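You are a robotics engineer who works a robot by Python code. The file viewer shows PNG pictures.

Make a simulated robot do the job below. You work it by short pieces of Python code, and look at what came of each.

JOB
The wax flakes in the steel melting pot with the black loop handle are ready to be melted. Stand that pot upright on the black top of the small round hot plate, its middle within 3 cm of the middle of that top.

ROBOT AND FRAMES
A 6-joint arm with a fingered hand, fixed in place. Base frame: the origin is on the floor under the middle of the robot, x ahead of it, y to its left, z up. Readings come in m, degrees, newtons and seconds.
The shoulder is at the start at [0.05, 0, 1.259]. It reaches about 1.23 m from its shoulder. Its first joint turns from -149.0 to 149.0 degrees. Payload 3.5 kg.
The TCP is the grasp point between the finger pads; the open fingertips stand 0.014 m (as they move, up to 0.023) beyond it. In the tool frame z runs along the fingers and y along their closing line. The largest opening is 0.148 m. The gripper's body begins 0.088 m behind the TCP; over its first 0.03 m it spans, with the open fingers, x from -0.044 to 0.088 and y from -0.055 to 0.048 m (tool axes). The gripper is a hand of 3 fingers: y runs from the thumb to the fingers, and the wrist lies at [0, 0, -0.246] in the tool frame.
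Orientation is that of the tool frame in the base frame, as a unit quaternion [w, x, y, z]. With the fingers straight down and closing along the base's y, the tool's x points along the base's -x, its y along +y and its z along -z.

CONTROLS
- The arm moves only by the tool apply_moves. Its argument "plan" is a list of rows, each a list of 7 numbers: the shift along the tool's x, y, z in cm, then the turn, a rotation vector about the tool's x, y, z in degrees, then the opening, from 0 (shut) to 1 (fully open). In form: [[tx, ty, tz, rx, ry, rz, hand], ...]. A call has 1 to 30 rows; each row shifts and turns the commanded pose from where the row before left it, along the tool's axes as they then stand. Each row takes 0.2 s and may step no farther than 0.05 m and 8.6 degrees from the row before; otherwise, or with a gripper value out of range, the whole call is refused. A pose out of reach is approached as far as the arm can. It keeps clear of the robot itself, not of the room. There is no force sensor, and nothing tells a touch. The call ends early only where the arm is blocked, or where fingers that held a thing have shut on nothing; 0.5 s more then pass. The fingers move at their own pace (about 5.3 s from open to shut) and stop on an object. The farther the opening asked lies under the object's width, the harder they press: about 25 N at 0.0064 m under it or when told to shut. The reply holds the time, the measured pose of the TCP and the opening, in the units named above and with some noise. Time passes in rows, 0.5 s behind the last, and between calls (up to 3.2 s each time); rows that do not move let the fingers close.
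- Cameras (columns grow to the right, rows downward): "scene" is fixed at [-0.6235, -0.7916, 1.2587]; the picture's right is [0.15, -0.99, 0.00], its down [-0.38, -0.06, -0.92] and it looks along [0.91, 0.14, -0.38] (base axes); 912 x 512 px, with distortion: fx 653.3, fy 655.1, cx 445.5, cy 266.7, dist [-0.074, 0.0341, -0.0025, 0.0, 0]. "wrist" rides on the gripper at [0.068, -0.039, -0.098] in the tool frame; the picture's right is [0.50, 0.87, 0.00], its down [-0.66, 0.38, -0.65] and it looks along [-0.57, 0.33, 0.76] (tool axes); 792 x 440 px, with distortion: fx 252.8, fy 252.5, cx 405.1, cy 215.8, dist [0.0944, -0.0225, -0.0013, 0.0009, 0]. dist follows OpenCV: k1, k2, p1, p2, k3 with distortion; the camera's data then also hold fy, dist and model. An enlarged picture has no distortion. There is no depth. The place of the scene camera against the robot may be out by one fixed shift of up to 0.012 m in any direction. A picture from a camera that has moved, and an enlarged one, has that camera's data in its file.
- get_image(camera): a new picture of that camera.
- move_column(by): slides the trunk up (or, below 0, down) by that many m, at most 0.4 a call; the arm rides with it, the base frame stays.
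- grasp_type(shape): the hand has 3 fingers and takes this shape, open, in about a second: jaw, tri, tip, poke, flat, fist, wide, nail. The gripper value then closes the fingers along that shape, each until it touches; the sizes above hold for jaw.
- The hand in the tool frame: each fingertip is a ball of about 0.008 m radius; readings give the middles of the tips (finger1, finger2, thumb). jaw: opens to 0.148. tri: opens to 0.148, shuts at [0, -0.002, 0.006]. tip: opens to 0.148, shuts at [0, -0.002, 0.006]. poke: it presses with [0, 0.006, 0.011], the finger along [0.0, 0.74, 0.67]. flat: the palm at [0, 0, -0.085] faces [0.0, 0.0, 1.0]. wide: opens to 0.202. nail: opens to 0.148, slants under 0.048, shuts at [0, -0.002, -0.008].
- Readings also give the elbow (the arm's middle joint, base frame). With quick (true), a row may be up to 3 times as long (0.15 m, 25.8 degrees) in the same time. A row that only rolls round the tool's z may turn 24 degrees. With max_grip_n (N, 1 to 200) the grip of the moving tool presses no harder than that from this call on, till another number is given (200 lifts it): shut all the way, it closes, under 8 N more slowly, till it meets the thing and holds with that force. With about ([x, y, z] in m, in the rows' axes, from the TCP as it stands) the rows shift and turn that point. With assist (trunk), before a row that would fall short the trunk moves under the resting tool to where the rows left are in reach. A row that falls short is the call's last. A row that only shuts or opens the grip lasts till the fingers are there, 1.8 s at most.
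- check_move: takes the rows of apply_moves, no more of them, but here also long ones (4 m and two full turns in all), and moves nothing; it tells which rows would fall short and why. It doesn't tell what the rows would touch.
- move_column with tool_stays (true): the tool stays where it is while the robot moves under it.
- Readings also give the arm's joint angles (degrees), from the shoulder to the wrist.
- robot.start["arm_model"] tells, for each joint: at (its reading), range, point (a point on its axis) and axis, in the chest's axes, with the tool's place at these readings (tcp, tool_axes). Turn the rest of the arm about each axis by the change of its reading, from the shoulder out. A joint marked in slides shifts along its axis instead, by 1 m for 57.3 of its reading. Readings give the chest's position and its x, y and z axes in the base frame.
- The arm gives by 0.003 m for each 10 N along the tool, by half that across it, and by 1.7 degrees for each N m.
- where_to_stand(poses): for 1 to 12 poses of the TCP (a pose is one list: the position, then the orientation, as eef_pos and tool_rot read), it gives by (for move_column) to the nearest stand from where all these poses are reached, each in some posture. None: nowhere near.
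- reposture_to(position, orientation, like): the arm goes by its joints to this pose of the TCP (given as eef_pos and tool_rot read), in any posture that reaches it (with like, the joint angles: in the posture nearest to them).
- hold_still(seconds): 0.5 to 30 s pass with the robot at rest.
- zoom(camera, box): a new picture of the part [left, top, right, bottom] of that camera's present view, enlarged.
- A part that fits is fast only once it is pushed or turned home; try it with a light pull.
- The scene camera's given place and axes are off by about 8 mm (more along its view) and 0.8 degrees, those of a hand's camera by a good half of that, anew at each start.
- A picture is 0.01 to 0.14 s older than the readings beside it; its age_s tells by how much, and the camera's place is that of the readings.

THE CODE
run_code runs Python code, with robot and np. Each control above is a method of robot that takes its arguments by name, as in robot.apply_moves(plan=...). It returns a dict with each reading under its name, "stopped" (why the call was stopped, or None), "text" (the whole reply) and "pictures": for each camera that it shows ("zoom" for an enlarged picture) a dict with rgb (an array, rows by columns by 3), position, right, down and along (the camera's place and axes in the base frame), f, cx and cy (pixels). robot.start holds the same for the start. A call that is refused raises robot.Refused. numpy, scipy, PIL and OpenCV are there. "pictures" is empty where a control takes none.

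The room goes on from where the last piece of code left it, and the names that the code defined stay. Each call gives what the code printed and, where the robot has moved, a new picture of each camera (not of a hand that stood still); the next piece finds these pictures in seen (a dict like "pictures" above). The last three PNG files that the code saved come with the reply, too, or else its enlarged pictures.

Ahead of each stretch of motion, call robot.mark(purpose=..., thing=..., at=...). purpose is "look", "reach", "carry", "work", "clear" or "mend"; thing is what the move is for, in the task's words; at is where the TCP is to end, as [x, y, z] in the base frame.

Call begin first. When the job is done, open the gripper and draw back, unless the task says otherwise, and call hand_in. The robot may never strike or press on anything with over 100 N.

Request:
begin()

```text
The code runs in /workdir/runs/start0.
time: 0.0
eef_pos: [-0.2201, -0.5758, 1.0124]
tool_rot: [0.0, -0.001, 1.0, 0.001]
opening: 0.1479
shape: jaw
fingertips: [[0.0715, 0.0409, 0.0062], [-0.0713, 0.0412, 0.0062], [-0.0009, -0.0816, 0.0069]]
joint angles: [115.2, 0.0, 5.2, 6.0, 0.0, -90.0, 154.8]
elbow: [-0.1779, -0.4858, 1.2605]
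trunk travel left (down, up): [-0.774, 0.196]
chest position: [0.0009, 0.0, 1.2591]
chest axes: [[1.0, 0.0002, 0.0001], [-0.0002, 1.0, 0.0], [-0.0001, 0.0, 1.0]]
at 0 s; pictures: scene, wrist
```

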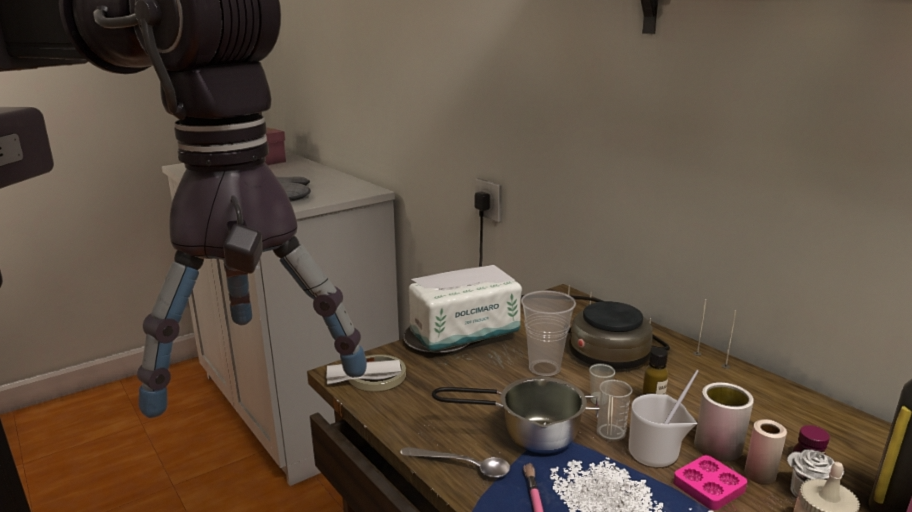

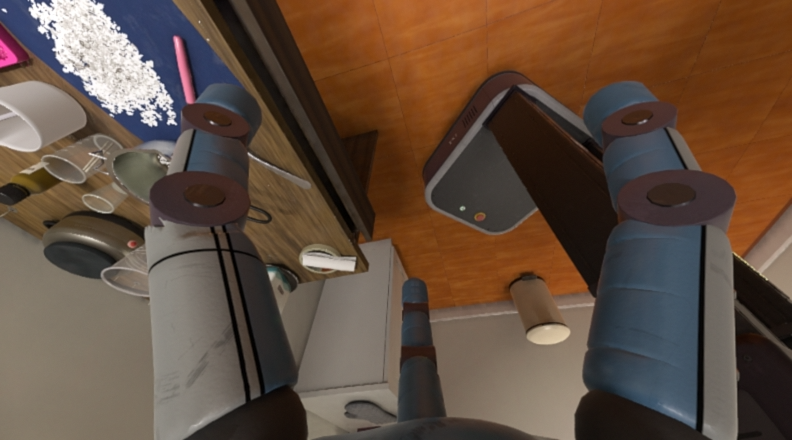

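```python
import json
print({k:v for k,v in robot.start.items() if k not in ('pictures',)})
for c,p in robot.start['pictures'].items():
    print(c,{k:v for k,v in p.items() if k!='rgb'})
z1=robot.zoom(camera='scene',box=[420,340,640,470])
z2=robot.zoom(camera='scene',box=[510,270,700,400])
z3=robot.zoom(camera='wrist',box=[0,100,330,320])
for z in (z1,z2,z3):
    p=z['pictures']['zoom']; print({k:v for k,v in p.items() if k!='rgb'}, p['rgb'].shape)
```

```text
{'stopped': None, 'text': 'time: 0.0\neef_pos: [-0.2201, -0.5758, 1.0124]\ntool_rot: [0.0, -0.001, 1.0, 0.001]\nopening: 0.1479\nshape: jaw\nfingertips: [[0.0715, 0.0409, 0.0062], [-0.0713, 0.0412, 0.0062], [-0.0009, -0.0816, 0.0069]]\njoint angles: [115.2, 0.0, 5.2, 6.0, 0.0, -90.0, 154.8]\nelbow: [-0.1779, -0.4858, 1.2605]\ntrunk travel left (down, up): [-0.774, 0.196]\nchest position: [0.0009, 0.0, 1.2591]\nchest axes: [[1.0, 0.0002, 0.0001], [-0.0002, 1.0, 0.0], [-0.0001, 0.0, 1.0]]', 'time': 0.0, 'eef_pos': [-0.2201, -0.5758, 1.0124], 'tool_rot': [0.0, -0.001, 1.0, 0.001], 'opening': 0.1479, 'shape': 'jaw', 'fingertips': [[0.0715, 0.0409, 0.0062], [-0.0713, 0.0412, 0.0062], [-0.0009, -0.0816, 0.0069]], 'joint angles': [115.2, 0.0, 5.2, 6.0, 0.0, -90.0, 154.8], 'elbow': [-0.1779, -0.4858, 1.2605], 'trunk travel left (down, up)': [-0.774, 0.196], 'chest position': [0.0009, 0.0, 1.2591], 'chest axes': [[1.0, 0.0002, 0.0001], [-0.0002, 1.0, 0.0], [-0.0001, 0.0, 1.0]], 'arm_model': {'at': [115.2, 0.0, 5.22, 5.98, -0.04, -90.05, 154.75], 'range': [[-147.0, 147.0], [0.0, 0.0], [0.0, 16.0], [0.0, 16.0], [-164.0, 164.0], [-115.0, 115.0], [-172.0, 172.0]], 'point': [[0.0501, 0.0001, -0.1099], [0.0501, 0.0001, 0.0001], [-0.1249, -0.372, 0.0001], [-0.1779, -0.4846, 0.0001], [-0.1779, -0.4846, 0.0001], [-0.2205, -0.575,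 0.0001], [-0.2205, -0.575, -0.0649]], 'axis': [[-0.0001, 0.0, -1.0], [0.0, 0.0, 0.0], [-0.4257, -0.9049, 0.0001], [-0.4257, -0.9049, 0.0001], [-0.4257, -0.9049, 0.0001], [-0.9049, 0.4257, 0.0007], [-0.0003, 0.001, -1.0]], 'slides': [False, False, True, True, False, False, False], 'tcp': [-0.2205, -0.5748, -0.2456], 'tool_axes': [[-1.0, -0.0009, 0.0003], [-0.0009, 1.0, 0.001], [-0.0003, 0.001, -1.0]]}}
scene {'position': array([-0.6235, -0.7916,  1.2587]), 'right': array([ 0.1471, -0.9891,  0.    ]), 'down': array([-0.3766, -0.056 , -0.9247]), 'along': array([ 0.9146,  0.136 , -0.3808]), 'f': 653.3, 'cx': 445.5, 'cy': 266.7, 'fy': 655.1, 'dist': array([-0.074 ,  0.0341, -0.0025,  0.    ,  0.    ]), 'model': 'radial', 'age_s': 0.019}
wrist {'position': array([-0.2898, -0.6148,  1.1114]), 'right': array([-0.4997,  0.8662,  0.0022]), 'down': array([0.6558, 0.3766, 0.6542]), 'along': array([ 0.5658,  0.3284, -0.7563]), 'f': 252.8, 'cx': 405.1, 'cy': 215.8, 'fy': 252.5, 'dist': array([ 0.0944, -0.0225, -0.0013,  0.0009,  0.    ]), 'model': 'radial', 'age_s': 0.016}
{'position': array([-0.6235, -0.7916,  1.2587]), 'right': array([ 0.1471, -0.9891,  0.    ]), 'down': array([-0.3766, -0.056 , -0.9247]), 'along': array([ 0.9146,  0.136 , -0.3808]), 'f': 2528.7, 'cx': 123.8, 'cy': -283.7, 'age_s': 0.019} (514, 912, 3)
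{'position': array([-0.6235, -0.7916,  1.2587]), 'right': array([ 0.1471, -0.9891,  0.    ]), 'down': array([-0.3766, -0.056 , -0.9247]), 'along': array([ 0.9146,  0.136 , -0.3808]), 'f': 2543.6, 'cx': -172.5, 'cy': -12.9, 'age_s': 0.019} (514, 912, 3)
{'position': array([-0.2898, -0.6148,  1.1114]), 'right': array([-0.4997,  0.8662,  0.0022]), 'down': array([0.6558, 0.3766, 0.6542]), 'along': array([ 0.5658,  0.3284, -0.7563]), 'f': 517.7, 'cx': 788.1, 'cy': 231.1, 'age_s': 0.016} (441, 792, 3)
at 0 s; pictures: 002_zoom.png, 003_zoom.png, 004_zoom.png
```

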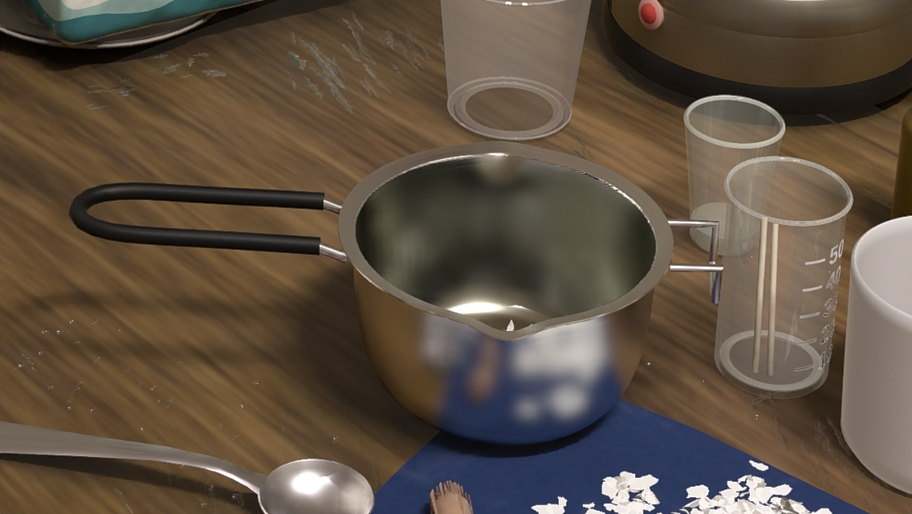

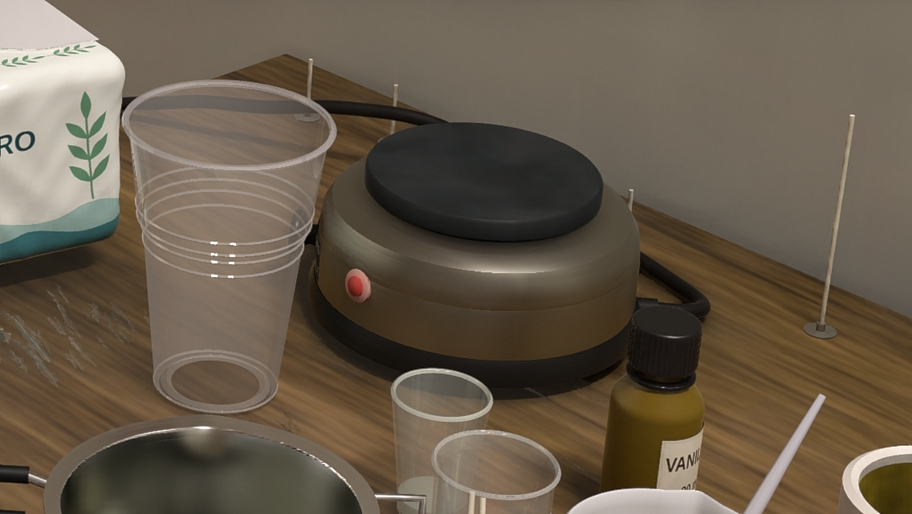

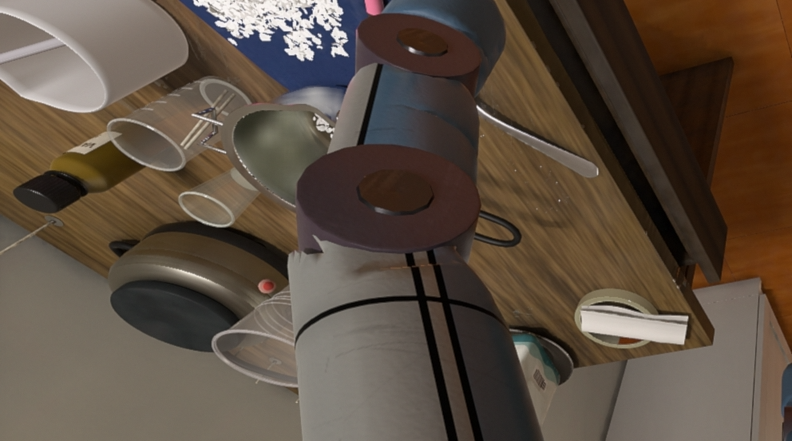

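```python
import cv2
from scipy.spatial.transform import Rotation as R
from PIL import Image
def ray(p,u,v):
    if 'dist' in p and p.get('dist') is not None:
        K=np.array([[p['f'],0,p['cx']],[0,p.get('fy',p['f']),p['cy']],[0,0,1]])
        x,y=cv2.undistortPointsIter(np.array([[[u,v]]],float),K,np.array(p['dist']),None,None,(3,100,1e-9))[0,0]
    else:
        x,y=(u-p['cx'])/p['f'],(v-p['cy'])/p['f']
    d=x*np.array(p['right'])+y*np.array(p['down'])+np.array(p['along'])
    return np.array(p['position']),d/np.linalg.norm(d)
def proj(p,X):
    X=np.atleast_2d(X)-np.array(p['position'])
    C=np.stack([X@p['right'],X@p['down'],X@p['along']],1)
    K=np.array([[p['f'],0,p['cx']],[0,p.get('fy',p['f']),p['cy']],[0,0,1]])
    d=np.array(p['dist']) if p.get('dist') is not None else np.zeros(5)
    return cv2.projectPoints(C,np.zeros(3),np.zeros(3),K,d)[0][:,0]
def tri(*rs):
    A=np.zeros((3,3));b=np.zeros(3)
    for o,d in rs:
        M=np.eye(3)-np.outer(d,d);A+=M;b+=M@o
    X=np.linalg.solve(A,b)
    return X,[float(np.linalg.norm(np.cross(X-o,d))) for o,d in rs]
def onz(p,u,v,z):
    o,d=ray(p,u,v);return o+d*(z-o[2])/d[2]
np.set_printoptions(precision=4,suppress=True)
Z1,Z2,Z3=[z['pictures']['zoom'] for z in (z1,z2,z3)]
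S0,W0=robot.start['pictures']['scene'],robot.start['pictures']['wrist']
for n,a,b in [('lamp',(Z2,356,285),(Z3,266,286)),('plate',(Z2,484,172),(Z3,172,318)),('handle end',(Z1,72,210),(Z3,521,238)),('spoon',(S0,402,452),(Z3,597,172)),('corner',(S0,308,372),(Z3,712,345)),('smallcup',(Z1,735,121),(Z3,206,208)),('cup50',(Z1,788,190),(Z3,146,144)),('cap',(Z2,666,322),(Z3,38,195)),('wick',(Z2,820,330),(Z3,54,222))]:
    print(n,*tri(ray(*a),ray(*b)))
z4=robot.zoom(camera='wrist',box=[30,190,170,300]);Z4=z4['pictures']['zoom']
z5=robot.zoom(camera='wrist',box=[70,120,200,220]);Z5=z5['pictures']['zoom']
z6=robot.zoom(camera='scene',box=[290,230,912,512]);Z6=z6['pictures']['zoom']
```

```text
lamp [ 0.281  -0.8679  0.7669] [0.0007031599874733196, 0.0007031599874731166]
plate [ 0.3089 -0.9159  0.8063] [0.0007430461422344425, 0.0007430461422344421]
handle end [ 0.0808 -0.6671  0.7828] [0.004052117092986823, 0.004052117092986858]
spoon [ 0.0272 -0.6348  0.7274] [0.005730071467439365, 0.005730071467439291]
corner [ 0.2718 -0.4183  0.677 ] [0.007018777039564515, 0.0070187770395644805]
smallcup [ 0.1684 -0.8909  0.7855] [0.0023322556895967283, 0.002332255689596562]
cup50 [ 0.0889 -0.8995  0.8086] [0.002634593144082632, 0.0026345931440825985]
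cap [ 0.1637 -0.9615  0.8218] [0.0033596729720172993, 0.003359672972017101]
wick [ 0.3268 -1.0572  0.7361] [0.0010055485419767929, 0.0010055485419767825]
at 0 s; pictures: 005_zoom.png, 006_zoom.png, 007_zoom.png
```

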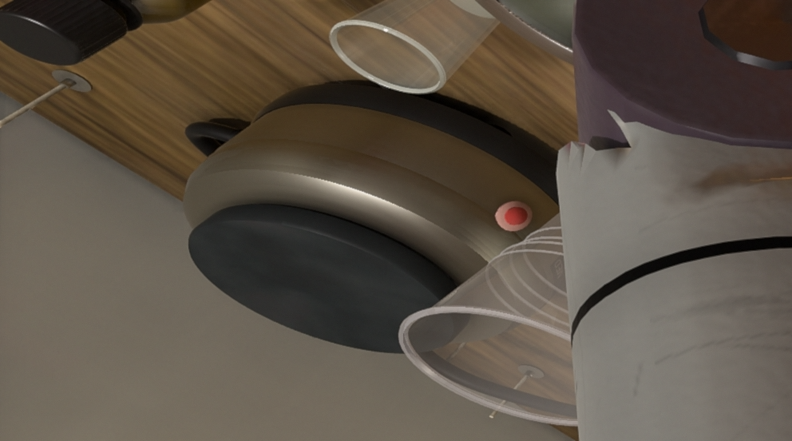

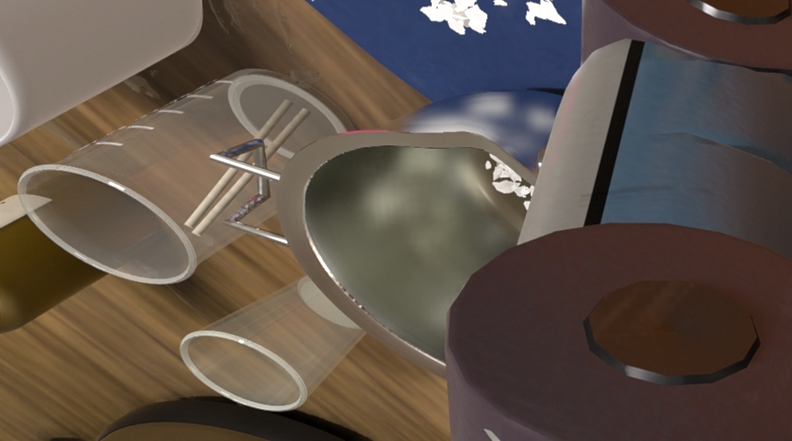

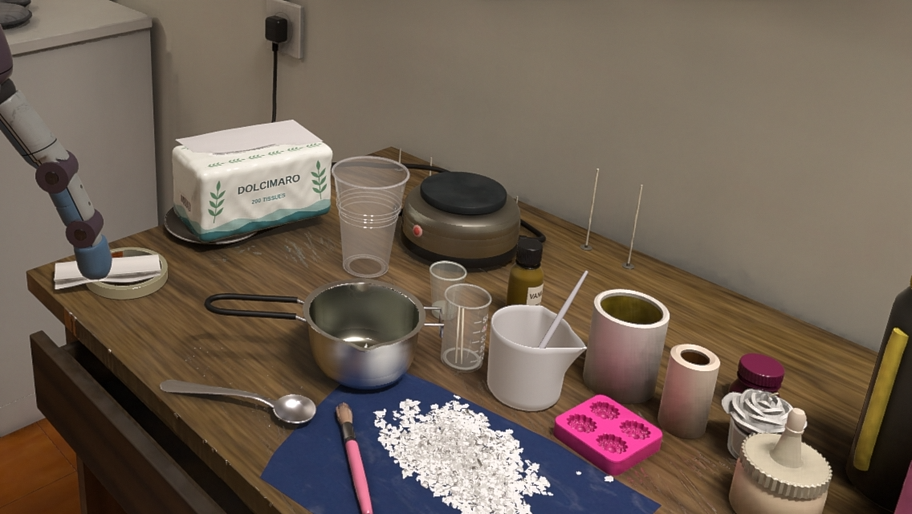

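```python
za=robot.zoom(camera='scene',box=[480,368,620,458]);ZA=za['pictures']['zoom']
zb=robot.zoom(camera='scene',box=[100,220,400,430]);ZB=zb['pictures']['zoom']
zc=robot.zoom(camera='scene',box=[555,285,675,372]);ZC=zc['pictures']['zoom']
for zr in (0.785,0.795):
    print('z',zr)
    for n,(u,v) in dict(rimL=(339,232),rimR=(674,240),rimFar=(497,141),spoutN=(511,339),hend=(70,210),hfar=(324,201),hnear=(319,245),hfar2=(130,191),hnear2=(130,234),hookfar=(716,223),hooknear=(722,268)).items():
        print(n,onz(Z1,u,v,zr))
for n,a in dict(bigcup=(Z1,510,108),cup50=(Z1,773,362),smallcup=(Z1,728,228),potbase_near=(Z1,510,444),wick=(Z2,820,330),backcorner=(Z2,286,55),backedge=(Z2,905,322),corner=(S0,308,372)).items():
    print(n,onz(*a,0.73))
```

```text
z 0.785
rimL [ 0.0839 -0.758   0.785 ]
rimR [ 0.0955 -0.8668  0.785 ]
rimFar [ 0.1479 -0.8087  0.785 ]
spoutN [ 0.0338 -0.8144  0.785 ]
hend [ 0.0836 -0.6683  0.785 ]
hfar [ 0.1015 -0.7517  0.785 ]
hnear [ 0.0755 -0.752   0.785 ]
hfar2 [ 0.0979 -0.6864  0.785 ]
hnear2 [ 0.0727 -0.6901  0.785 ]
hookfar [ 0.1075 -0.881   0.785 ]
hooknear [ 0.0817 -0.8812  0.785 ]
z 0.795
rimL [ 0.069  -0.7587  0.795 ]
rimR [ 0.0803 -0.8652  0.795 ]
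rimFar [ 0.1316 -0.8084  0.795 ]
spoutN [ 0.0199 -0.8139  0.795 ]
hend [ 0.0687 -0.6709  0.795 ]
hfar [ 0.0862 -0.7526  0.795 ]
hnear [ 0.0608 -0.7529  0.795 ]
hfar2 [ 0.0827 -0.6887  0.795 ]
hnear2 [ 0.058  -0.6923  0.795 ]
hookfar [ 0.0921 -0.8791  0.795 ]
hooknear [ 0.0668 -0.8793  0.795 ]
bigcup [ 0.263  -0.8155  0.73  ]
cup50 [ 0.1103 -0.9049  0.73  ]
smallcup [ 0.1897 -0.8956  0.73  ]
potbase_near [ 0.0538 -0.8171  0.73  ]
wick [ 0.3401 -1.0609  0.73  ]
backcorner [ 0.5905 -0.8487  0.73  ]
backedge [ 0.3521 -1.0971  0.73  ]
corner [ 0.1962 -0.4564  0.73  ]
at 0 s; pictures: 008_zoom.png, 009_zoom.png, 010_zoom.png
```

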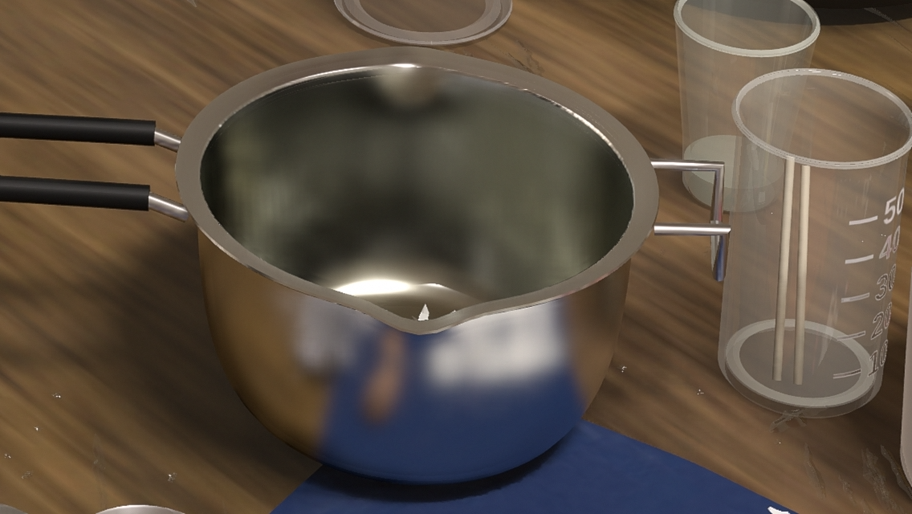

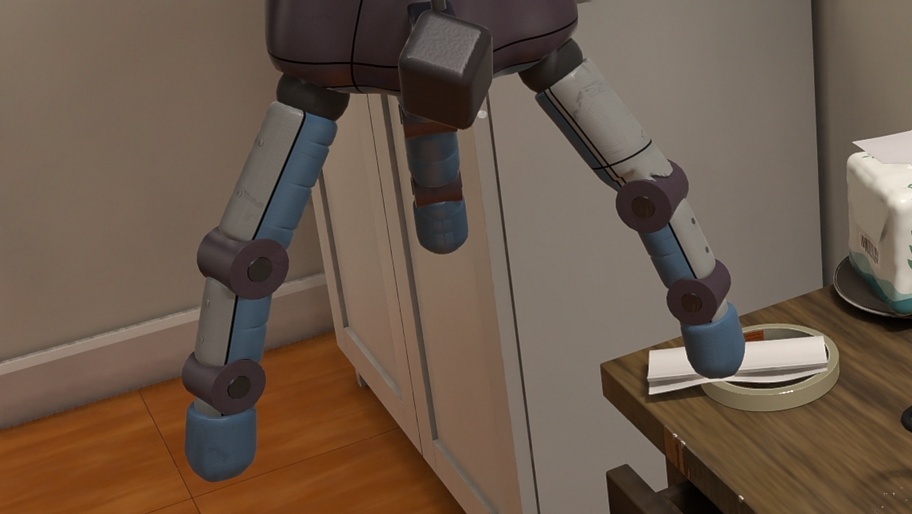

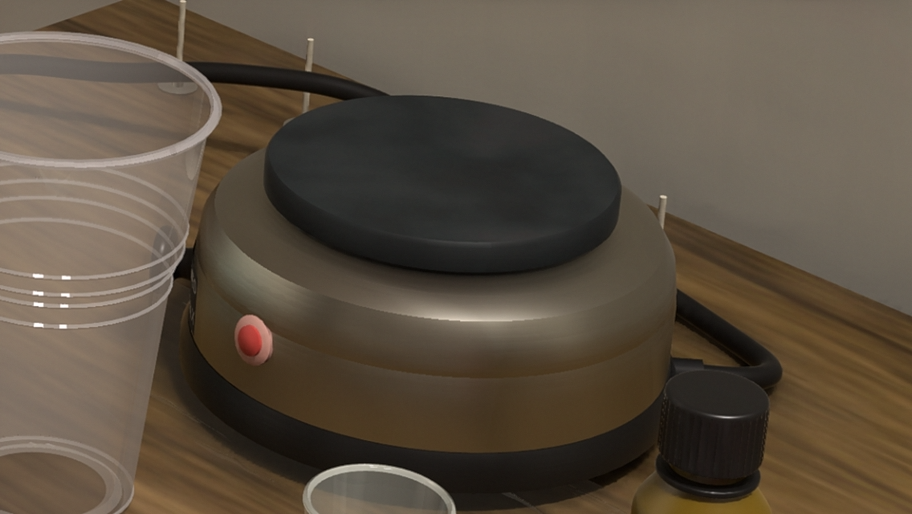

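```python
def rot(q): return R.from_quat([q[1],q[2],q[3],q[0]])
def quat(Rm):
    q=Rm.as_quat(); return [float(q[3]),float(q[0]),float(q[1]),float(q[2])]
Rdown=R.from_matrix(np.diag([-1.,1,-1]))
def Ryaw(a): return R.from_euler('z',a,degrees=True)*Rdown
def rows_from(p0,R0,poses):
    rows=[];p=np.array(p0,float);Rc=R0
    for P,Rn,h in poses:
        t=Rc.inv().apply(np.array(P)-p)*100
        rv=np.degrees((Rc.inv()*Rn).as_rotvec())
        rows.append([float(x) for x in (*t,*rv,h)]);p=np.array(P,float);Rc=Rn
    return rows
p0=np.array(robot.start['eef_pos']);R0=rot(robot.start['tool_rot'])
for tgt in ([0.085,-0.812,1.0124],[0.085,-0.812,0.98],[0.085,-0.812,0.89],[0.085,-0.812,0.78],[0.31,-0.916,0.87]):
    r=robot.check_move(plan=rows_from(p0,R0,[(tgt,Ryaw(-30),1)]));print(tgt,r['text'],'\n')
print(robot.where_to_stand(poses=[[0.085,-0.812,0.78]+quat(Ryaw(-30)),[0.31,-0.916,0.93]+quat(Ryaw(-30))])['text'])
import inspect
print([m for m in dir(robot) if not m.startswith('_')])
```

```text
[0.085, -0.812, 1.0124] would fall short: row 1 (row 1: joint 6 at its end (1 is at the shoulder); short by 0.275 m and 22.0 degrees; another posture of the arm reaches the last pose; with assist the robot looks for a place from which the rows are in reach)
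fingertips at the last pose, as now bent (base frame): [[0.043, -0.74, 1.007], [0.166, -0.811, 1.007], [0.043, -0.882, 1.008]] 

[0.085, -0.812, 0.98] would fall short: row 1 (row 1: the arm can't take that pose from this posture; short by 0.351 m and 27.0 degrees; no clear posture reaches the last pose from here; with assist the robot looks for a place from which the rows are in reach)
fingertips at the last pose, as now bent (base frame): [[0.043, -0.74, 0.975], [0.166, -0.812, 0.975], [0.043, -0.882, 0.975]] 

[0.085, -0.812, 0.89] would fall short: row 1 (row 1: the arm can't take that pose from this posture; short by 0.401 m and 30.0 degrees; no clear posture reaches the last pose from here; with assist the robot looks for a place from which the rows are in reach)
fingertips at the last pose, as now bent (base frame): [[0.043, -0.741, 0.885], [0.166, -0.812, 0.885], [0.043, -0.883, 0.885]] 

[0.085, -0.812, 0.78] would fall short: row 1 (row 1: the arm can't take that pose from this posture; short by 0.448 m and 30.0 degrees; no clear posture reaches the last pose from here; with assist the robot looks for a place from which the rows are in reach)
fingertips at the last pose, as now bent (base frame): [[0.043, -0.741, 0.775], [0.166, -0.812, 0.775], [0.043, -0.883, 0.775]] 

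[0.31, -0.916, 0.87] would fall short: row 1 (row 1: the arm can't take that pose from this posture; short by 0.639 m and 30.0 degrees; no clear posture reaches the last pose from here; with assist the robot looks for a place from which the rows are in reach)
fingertips at the last pose, as now bent (base frame): [[0.268, -0.845, 0.865], [0.391, -0.916, 0.865], [0.268, -0.987, 0.865]] 

by: None
['Refused', 'start']
at 0 s; pictures: scene, wrist
```

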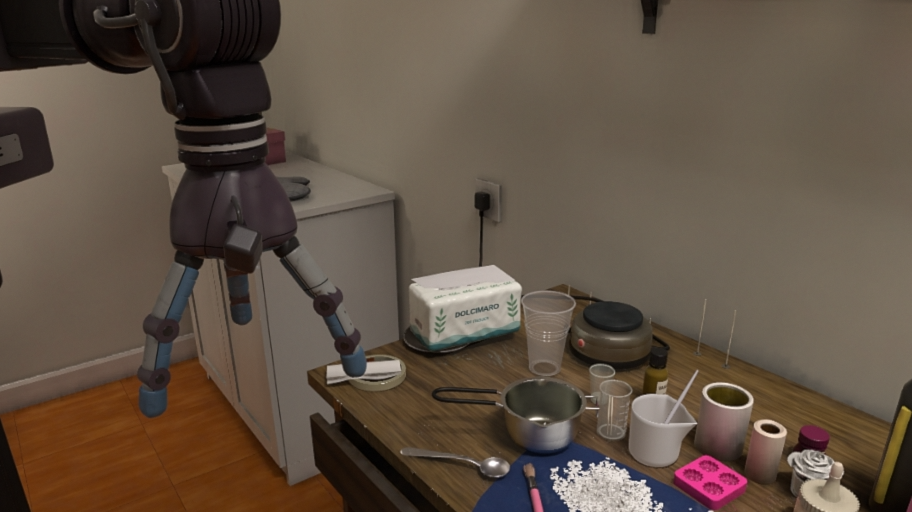

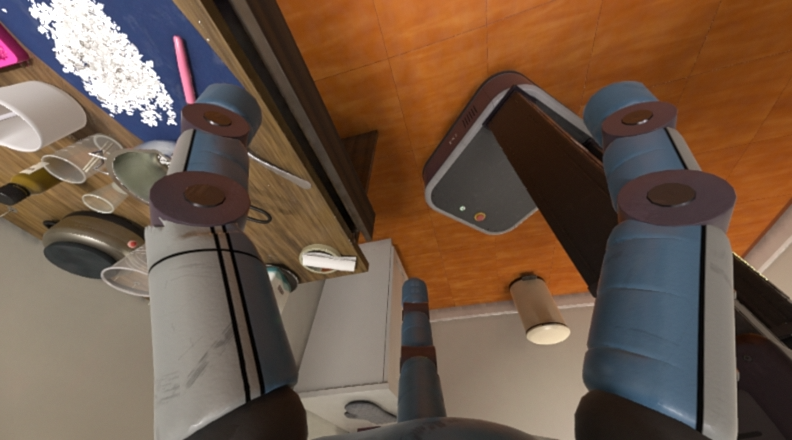

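```python
for tgt in ([0.085,-0.812,1.0124],[0.085,-0.812,1.0],[0.085,-0.812,0.98],[0.085,-0.812,0.95],[0.085,-0.812,0.89],[0.31,-0.916,1.0124],[0.335,-0.93,1.0124]):
    r=robot.check_move(plan=rows_from(p0,R0,[(tgt,Ryaw(90),1)]));print(tgt,r['text'],'\n')
for z in (0.78,0.89):
    print(robot.where_to_stand(poses=[[0.085,-0.812,z]+quat(Ryaw(90))])['text'])
# tall things
for n,base,top in [('bigcup',(Z2,214,381),(Z2,229,123)),('cup50',(Z1,773,362),(Z1,788,190)),('smallcup',(Z1,728,228),(Z1,735,121)),('wick',(Z2,820,330),(Z2,852,116))]:
    B=onz(*base,0.73);print(n,B,tri((B,np.array([0,0,1.])),ray(*top)))
print('hook corners',tri(ray(ZA,721,165),ray(Z5,227,222)),tri(ray(ZA,728,231),ray(Z5,213,157)))
print('sticks',tri(ray(ZA,791,158),ray(Z5,189,228)),tri(ray(ZA,806,165),ray(Z5,189,228)))
print('cup50 base',tri(ray(ZA,802,363),ray(Z5,288,118)))
print('cup50 top',tri(ray(ZA,825,117),ray(Z5,107,224)))
print('small top',tri(ray(Z1,735,121),ray(Z5,244,370)))
```

```text
[0.085, -0.812, 1.0124] every row is in reach
fingertips at the last pose, as now bent (base frame): [[0.043, -0.882, 1.008], [0.043, -0.74, 1.007], [0.166, -0.811, 1.007]] 

[0.085, -0.812, 1.0] would fall short: row 1 (row 1: the arm can't take that pose from this posture; short by 0.305 m and 70.0 degrees; no clear posture reaches the last pose from here; with assist the robot looks for a place from which the rows are in reach)
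fingertips at the last pose, as now bent (base frame): [[0.043, -0.882, 0.995], [0.043, -0.74, 0.995], [0.166, -0.811, 0.995]] 

[0.085, -0.812, 0.98] would fall short: row 1 (row 1: the arm can't take that pose from this posture; short by 0.352 m and 82.0 degrees; no clear posture reaches the last pose from here; with assist the robot looks for a place from which the rows are in reach)
fingertips at the last pose, as now bent (base frame): [[0.043, -0.882, 0.975], [0.043, -0.74, 0.975], [0.166, -0.812, 0.975]] 

[0.085, -0.812, 0.95] would fall short: row 1 (row 1: the arm can't take that pose from this posture; short by 0.379 m and 87.0 degrees; no clear posture reaches the last pose from here; with assist the robot looks for a place from which the rows are in reach)
fingertips at the last pose, as now bent (base frame): [[0.043, -0.882, 0.945], [0.043, -0.74, 0.945], [0.166, -0.812, 0.945]] 

[0.085, -0.812, 0.89] would fall short: row 1 (row 1: the arm can't take that pose from this posture; short by 0.4 m and 89.0 degrees; no clear posture reaches the last pose from here; with assist the robot looks for a place from which the rows are in reach)
fingertips at the last pose, as now bent (base frame): [[0.043, -0.883, 0.885], [0.043, -0.741, 0.885], [0.166, -0.812, 0.885]] 

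[0.31, -0.916, 1.0124] every row is in reach
fingertips at the last pose, as now bent (base frame): [[0.268, -0.987, 1.008], [0.268, -0.845, 1.007], [0.391, -0.916, 1.008]] 

[0.335, -0.93, 1.0124] would fall short: row 1 (row 1: the arm is stretched; short by 0.023 m and 3.0 degrees; another posture of the arm reaches the last pose; with assist the robot looks for a place from which the rows are in reach)
fingertips at the last pose, as now bent (base frame): [[0.293, -1.001, 1.008], [0.293, -0.859, 1.007], [0.416, -0.93, 1.007]] 

by: None
by: None
bigcup [ 0.263  -0.8148  0.73  ] (array([ 0.263 , -0.8144,  0.8431]), [0.0004193079187275764, 0.0004193079187275505])
cup50 [ 0.1103 -0.9049  0.73  ] (array([ 0.1104, -0.9041,  0.798 ]), [0.0008352984549270735, 0.0008352984549272525])
smallcup [ 0.1897 -0.8956  0.73  ] (array([ 0.1898, -0.8948,  0.7754]), [0.0007800426775728263, 0.0007800426775732077])
wick [ 0.3401 -1.0609  0.73  ] (array([ 0.3403, -1.0602,  0.8269]), [0.0007980073525426242, 0.0007980073525423311])
hook corners (array([ 0.0837, -0.8777,  0.7974]), [0.0026166883396519097, 0.002616688339652011]) (array([ 0.0571, -0.8773,  0.7983]), [0.0025258080236793185, 0.002525808023679318])
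sticks (array([ 0.1022, -0.8953,  0.789 ]), [0.002462534321924117, 0.0024625343219242487]) (array([ 0.1083, -0.8997,  0.7837]), [0.002295942508024707, 0.002295942508024745])
cup50 base (array([ 0.0889, -0.9005,  0.7421]), [0.003415194092084297, 0.0034151940920842897])
cup50 top (array([ 0.0897, -0.8998,  0.8082]), [0.002580749917404516, 0.0025807499174042574])
small top (array([ 0.17  , -0.8912,  0.7847]), [0.0021405404208430065, 0.0021405404208430148])
at 0 s; pictures: scene, wrist
```

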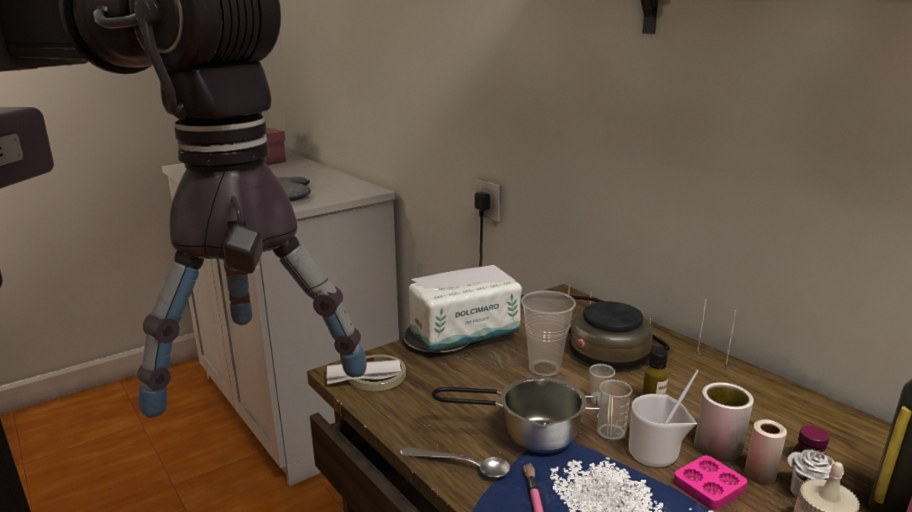

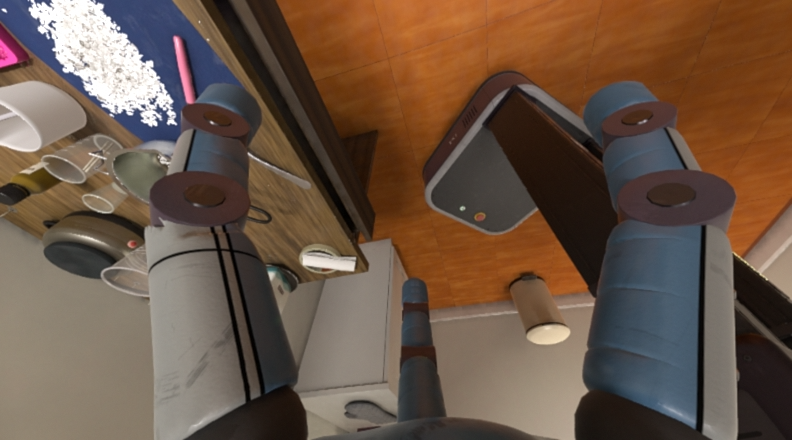

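```python
from scipy.spatial.transform import Slerp
def ease(n,ramp=0.3):
    t=(np.arange(n*50)+.5)/(n*50)
    v=np.minimum(1,np.minimum(t,1-t)/ramp); v=0.5-0.5*np.cos(np.pi*v)
    s=np.cumsum(v);s/=s[-1];return s[49::50]
def line(pa,Ra,pb,Rb,n,h0,h1=None,ramp=0.3):
    h1=h0 if h1 is None else h1
    sl=Slerp([0,1],R.concatenate([Ra,Rb]))
    return [(np.array(pa)+(np.array(pb)-pa)*s,sl(min(s,1)),h0+(h1-h0)*s) for s in ease(n,ramp)]
R0=R.from_matrix(np.array(robot.start['arm_model']['tool_axes']).T)
tgt=np.array([0.072,-0.810,p0[2]])
plan=rows_from(p0,R0,line(p0,R0,tgt,Ryaw(90),16,1.0))
print(robot.check_move(plan=plan)['text'])
robot.mark(purpose='reach',thing='steel melting pot with the black loop handle',at=[0.072,-0.810,0.79])
r1=robot.apply_moves(plan=plan);print(r1['text'])
```

```text
every row is in reach
fingertips at the last pose, as now bent (base frame): [[0.03, -0.88, 1.007], [0.03, -0.738, 1.007], [0.153, -0.809, 1.007]]
time: 3.0
eef_pos: [0.0202, -0.7691, 1.0131]
tool_rot: [0.002, -0.606, 0.795, 0.002]
opening: 0.1479
shape: jaw
fingertips: [[0.0715, 0.0409, 0.0062], [-0.0713, 0.0412, 0.0062], [-0.0009, -0.0816, 0.0069]]
joint angles: [92.2, 0.0, 9.1, 9.8, -0.1, -90.3, 103.2]
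elbow: [0.022, -0.6701, 1.2574]
out of reach, approached as far as the arm can: row 12 (row 12: the arm can't take that pose from this posture; short by 0.011 m and 3.0 degrees)
joints allow a turn about the tool's z of: [60.0, -270.0]
trunk travel left (down, up): [-0.774, 0.196]
chest position: [0.0007, 0.0001, 1.2591]
chest axes: [[1.0, 0.0, 0.0002], [0.0, 1.0, 0.0], [-0.0002, 0.0, 1.0]]
at 3 s; pictures: scene, wrist
```

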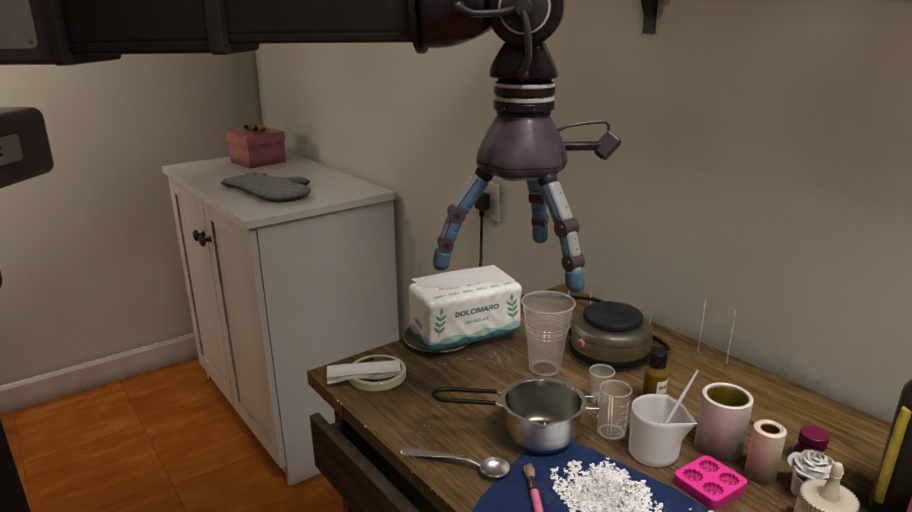

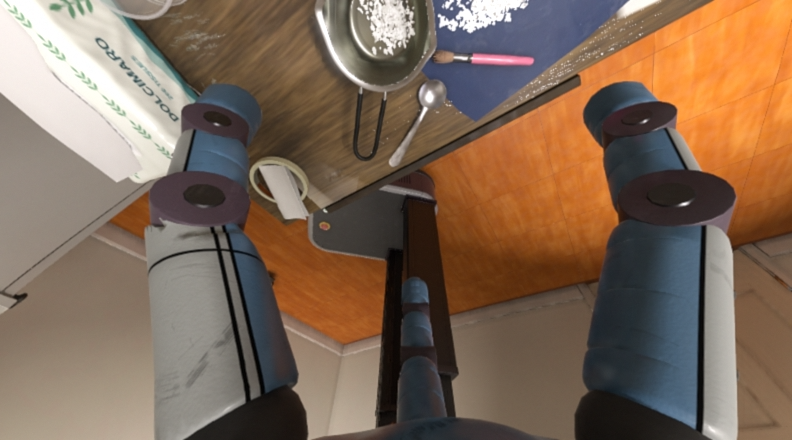

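```python
W1=seen['wrist'];S1=seen['scene']
print({k:v for k,v in W1.items() if k!='rgb'})
for tz in (-0.6,-0.4,-0.3,-0.2,-0.1,-0.05,0,0.05,0.1,0.2,0.3,0.4,0.6):
    print(tz,robot.check_move(plan=[[0,0,tz,0,0,0,1]])['text'].replace('\n',' | '))
z=robot.zoom(camera='wrist',box=[270,0,540,180]);Y1=z['pictures']['zoom']
print(z['text'])
```

```text
{'position': array([ 0.0402, -0.8463,  1.1114]), 'right': array([-0.968 , -0.2513,  0.0014]), 'down': array([-0.1881,  0.7284,  0.6588]), 'along': array([-0.1667,  0.6374, -0.7523]), 'f': 252.8, 'cx': 405.1, 'cy': 215.8, 'fy': 252.5, 'dist': array([ 0.0944, -0.0225, -0.0013,  0.0009,  0.    ]), 'model': 'radial', 'age_s': 0.032}
-0.6 would fall short: row 1 (row 1: the arm can't take that pose from this posture; short by 0.007 m and 0.0 degrees; no clear posture reaches the last pose from here; it does with the tool turned by [-4.0, -14.0, 0.0] degrees about the base axes; with assist the robot looks for a place from which the rows are in reach) | fingertips at the last pose, as now bent (base frame): [[-0.038, -0.825, 1.016], [0.001, -0.689, 1.016], [0.1, -0.79, 1.016]]
-0.4 would fall short: row 1 (row 1: the arm can't take that pose from this posture; short by 0.005 m and 0.0 degrees; no clear posture reaches the last pose from here; with assist the robot looks for a place from which the rows are in reach) | fingertips at the last pose, as now bent (base frame): [[-0.038, -0.825, 1.014], [0.001, -0.689, 1.014], [0.1, -0.79, 1.014]]
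-0.3 would fall short: row 1 (row 1: the arm can't take that pose from this posture; short by 0.004 m and 0.0 degrees; no clear posture reaches the last pose from here; with assist the robot looks for a place from which the rows are in reach) | fingertips at the last pose, as now bent (base frame): [[-0.038, -0.825, 1.013], [0.001, -0.689, 1.013], [0.1, -0.79, 1.013]]
-0.2 every row is in reach | fingertips at the last pose, as now bent (base frame): [[-0.038, -0.825, 1.012], [0.001, -0.689, 1.012], [0.1, -0.79, 1.012]]
-0.1 every row is in reach | fingertips at the last pose, as now bent (base frame): [[-0.038, -0.825, 1.011], [0.001, -0.689, 1.011], [0.1, -0.79, 1.011]]
-0.05 every row is in reach | fingertips at the last pose, as now bent (base frame): [[-0.038, -0.825, 1.01], [0.001, -0.689, 1.01], [0.1, -0.79, 1.01]]
0 every row is in reach | fingertips at the last pose, as now bent (base frame): [[-0.038, -0.825, 1.01], [0.001, -0.689, 1.01], [0.1, -0.79, 1.01]]
0.05 every row is in reach | fingertips at the last pose, as now bent (base frame): [[-0.038, -0.825, 1.009], [0.001, -0.689, 1.009], [0.1, -0.79, 1.009]]
0.1 every row is in reach | fingertips at the last pose, as now bent (base frame): [[-0.038, -0.825, 1.009], [0.001, -0.689, 1.009], [0.1, -0.79, 1.009]]
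0.2 every row is in reach | fingertips at the last pose, as now bent (base frame): [[-0.038, -0.825, 1.008], [0.001, -0.689, 1.008], [0.1, -0.79, 1.008]]
0.3 every row is in reach | fingertips at the last pose, as now bent (base frame): [[-0.038, -0.825, 1.007], [0.001, -0.689, 1.007], [0.1, -0.79, 1.007]]
0.4 every row is in reach | fingertips at the last pose, as now bent (base frame): [[-0.038, -0.825, 1.006], [0.001, -0.689, 1.006], [0.1, -0.79, 1.006]]
0.6 would fall short: row 1 (row 1: the arm can't take that pose from this posture; short by 0.005 m and 0.0 degrees; no clear posture reaches the last pose from here; with assist the robot looks for a place from which the rows are in reach) | fingertips at the last pose, as now bent (base frame): [[-0.038, -0.825, 1.004], [0.001, -0.689, 1.004], [0.1, -0.79, 1.004]]
2.59 times; it has an f, cx and cy of its own
at 3 s; pictures: scene, wrist, 044_zoom.png
```

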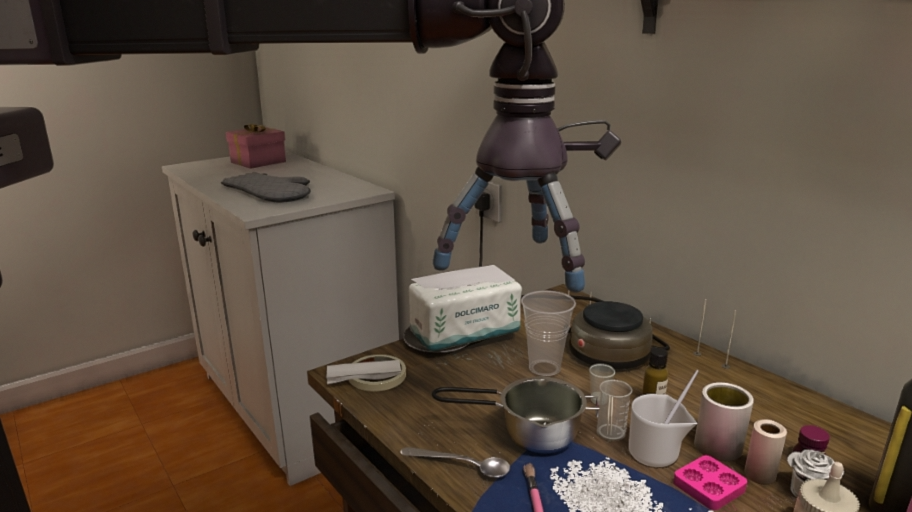

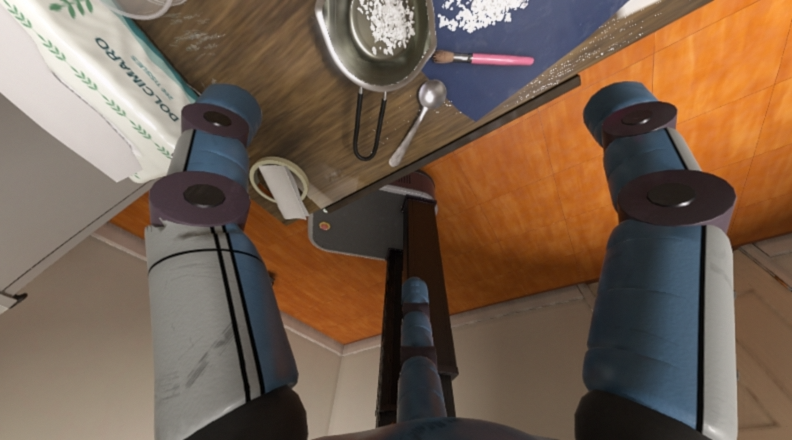

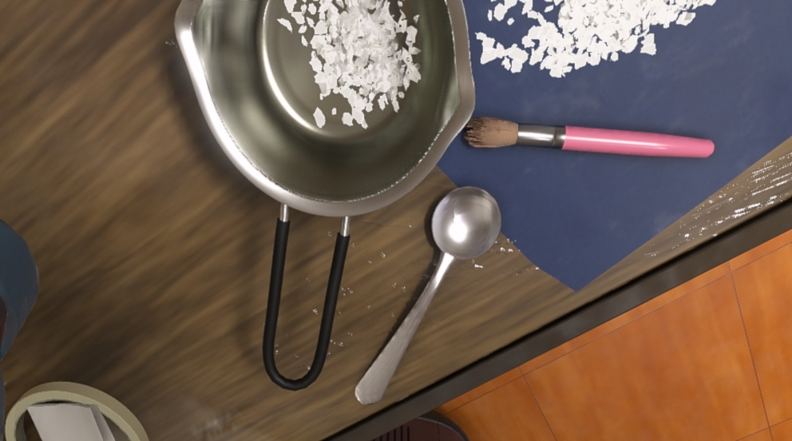

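```python
ZD=robot.zoom(camera='scene',box=[390,410,570,512])['pictures']['zoom']
ZE=robot.zoom(camera='scene',box=[420,200,600,300])['pictures']['zoom']
Y2=robot.zoom(camera='wrist',box=[150,60,700,330])['pictures']['zoom']
```

```text
at 3 s; pictures: 046_zoom.png, 047_zoom.png, 048_zoom.png
```

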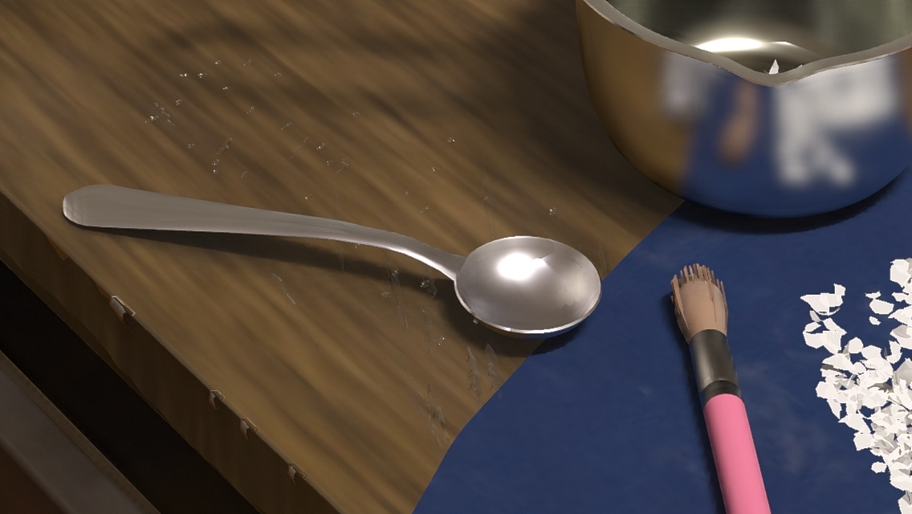

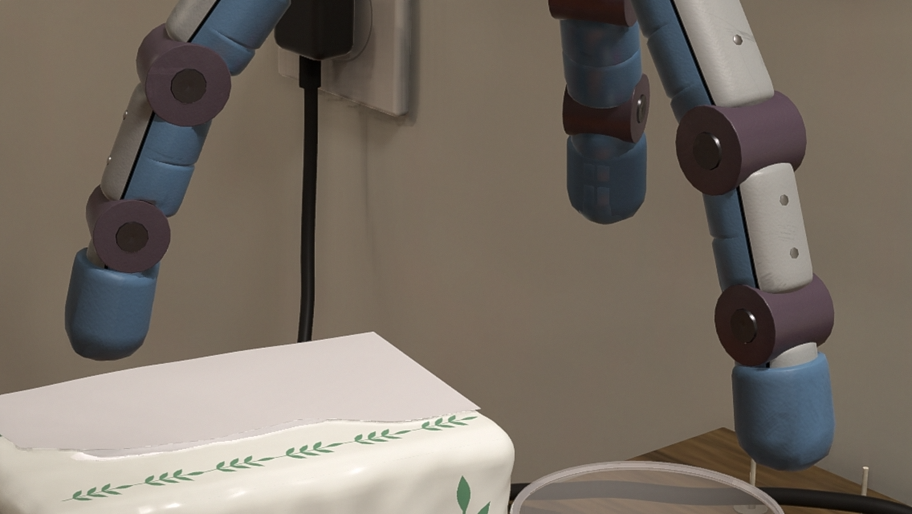

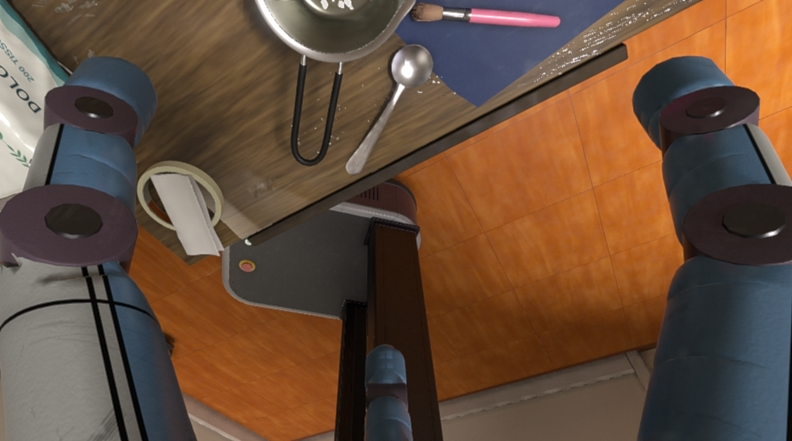

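```python
from scipy.optimize import least_squares
obs={
'sl_far':[(ZA,'s',155,132),(Y1,'w',283,221)],
'sl_near':[(ZA,'s',149,198),(Y1,'w',344,235)],
'hend':[(Z1,'s',79,210),(Y1,'w',291,385),(Z3,'w',518,238)],
'spN':[(ZA,'s',425,333),(Y1,'w',473,108)],
'spF':[(ZA,'s',405,47),(Y1,'w',176,25)],
'spoon':[(ZD,'s',64,206),(Y1,'w',364,403),(Z3,'w',598,173)],
'bowl':[(ZD,'s',528,284),(Y1,'w',466,223)],
'mat':[(Z6,'s',261,476),(Y1,'w',578,291)],
'brush':[(ZD,'s',724,402),(Y1,'w',565,138)],
'lamp':[(ZC,'s',250,340),(Z4,'w',515,216)],
'wick':[(Z2,'s',820,330),(Z4,'w',72,81)],
'wick2':[(ZC,'s',177,87),(Z4,'w',530,373)],
'wick2t':[(Z2,'s',311,60),(Z4,'w',492,416)],
'smalltop':[(Z1,'s',735,121),(Z5,'w',244,370)],
'c50top':[(ZA,'s',825,117),(Z5,'w',107,224)],
'c50base':[(ZA,'s',802,363),(Z5,'w',288,118)],
'hookF':[(ZA,'s',721,165),(Z5,'w',227,222)],
'hookN':[(ZA,'s',728,231),(Z5,'w',213,157)],
'plate':[(ZC,'s',443,167),(Z4,'w',327,287)],
}
def tips(r): return np.array(r['eef_pos'])+rot(r['tool_rot']).apply(r['fingertips'])
T0,T1=tips(robot.start),tips(r1)
known=[(ZB,'s',220,450,T0[0]),(ZB,'s',441,228,T0[1]),(ZB,'s',716,350,T0[2]),(ZE,'s',785,426,T1[0]),(ZE,'s',106,322,T1[1]),(ZE,'s',606,188,T1[2]),
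(Y2,'w',386,362,T1[1]),(Y2,'w',115,94,T1[2]),(Y2,'w',675,93,T1[0])]
def corr(p,e):
    M=np.stack([p['right'],p['down'],p['along']],1);q=dict(p)
    q['position']=np.array(p['position'])+M@e[:3];M2=M@R.from_rotvec(e[3:]).as_matrix()
    q['right'],q['down'],q['along']=M2.T;return q
def BA():
    names=list(obs)
    X0=np.array([tri(*[ray(p,u,v) for p,c,u,v in obs[n]])[0] for n in names])
    def res(x):
        E={'s':x[:6],'w':x[6:12]};X=x[12:].reshape(-1,3)
        out=[x[:3]/0.008,x[3:6]/0.01,x[6:9]/0.003,x[9:12]/0.006]
        for n,P in zip(names,X):
            for p,c,u,v in obs[n]:
                o,d=ray(corr(p,E[c]),u,v);out.append(np.cross(P-o,d)/(0.003 if n=='plate' else 0.001))
        for p,c,u,v,P in known:
            o,d=ray(corr(p,E[c]),u,v);out.append(np.cross(P-o,d)/0.0012)
        return np.concatenate(out)
    s=least_squares(res,np.r_[np.zeros(12),X0.ravel()],loss='soft_l1',x_scale=0.01)
    sd=np.sqrt(np.diag(np.linalg.inv(s.jac.T@s.jac)))
    print('cost',s.cost,'max',np.abs(s.fun).max(),'\n',s.x[:6],s.x[6:12])
    P=dict(zip(names,s.x[12:].reshape(-1,3)))
    for i,n in enumerate(names):print(n,P[n],sd[12+3*i:15+3*i])
    return s.x[:6],s.x[6:12],P
Es,Ew,P=BA()
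```

```text
cost 17.010336929327675 max 4.262371326396119 
 [ 0.0004  0.0023 -0.0057  0.0071 -0.0087  0.0038] [-0.0055 -0.0001  0.0031 -0.0037 -0.0039 -0.0042]
sl_far [ 0.0718 -0.7461  0.807 ] [0.0014 0.0011 0.0022]
sl_near [ 0.0451 -0.747   0.8073] [0.0013 0.0011 0.002 ]
hend [ 0.0568 -0.6678  0.806 ] [0.0012 0.001  0.002 ]
spN [ 0.0057 -0.8066  0.8065] [0.0014 0.0013 0.0018]
spF [ 0.12   -0.8019  0.8043] [0.0018 0.0013 0.0025]
spoon [ 0.0127 -0.6333  0.7474] [0.0011 0.0011 0.0023]
bowl [-0.0133 -0.7522  0.7578] [0.0014 0.0012 0.0021]
mat [-0.0852 -0.7328  0.751 ] [0.0014 0.0013 0.0019]
brush [-0.0462 -0.7992  0.7572] [0.0014 0.0014 0.0019]
lamp [ 0.2567 -0.8578  0.7849] [0.0068 0.0021 0.0043]
wick [ 0.3057 -1.0429  0.7526] [0.0076 0.0035 0.0047]
wick2 [ 0.3353 -0.8386  0.8157] [0.0087 0.0022 0.0048]
wick2t [ 0.336  -0.8388  0.8386] [0.0087 0.0021 0.0048]
smalltop [ 0.1544 -0.8824  0.799 ] [0.0049 0.0019 0.0035]
c50top [ 0.08   -0.8924  0.8188] [0.004  0.0018 0.0031]
c50base [ 0.0794 -0.8931  0.7545] [0.004  0.0019 0.0035]
hookF [ 0.0734 -0.8705  0.8089] [0.0039 0.0017 0.0031]
hookN [ 0.0485 -0.8706  0.8088] [0.0037 0.0017 0.003 ]
plate [ 0.2954 -0.9063  0.8182] [0.0135 0.0046 0.0071]
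at 3 s; pictures: none, as the robot has not moved
```

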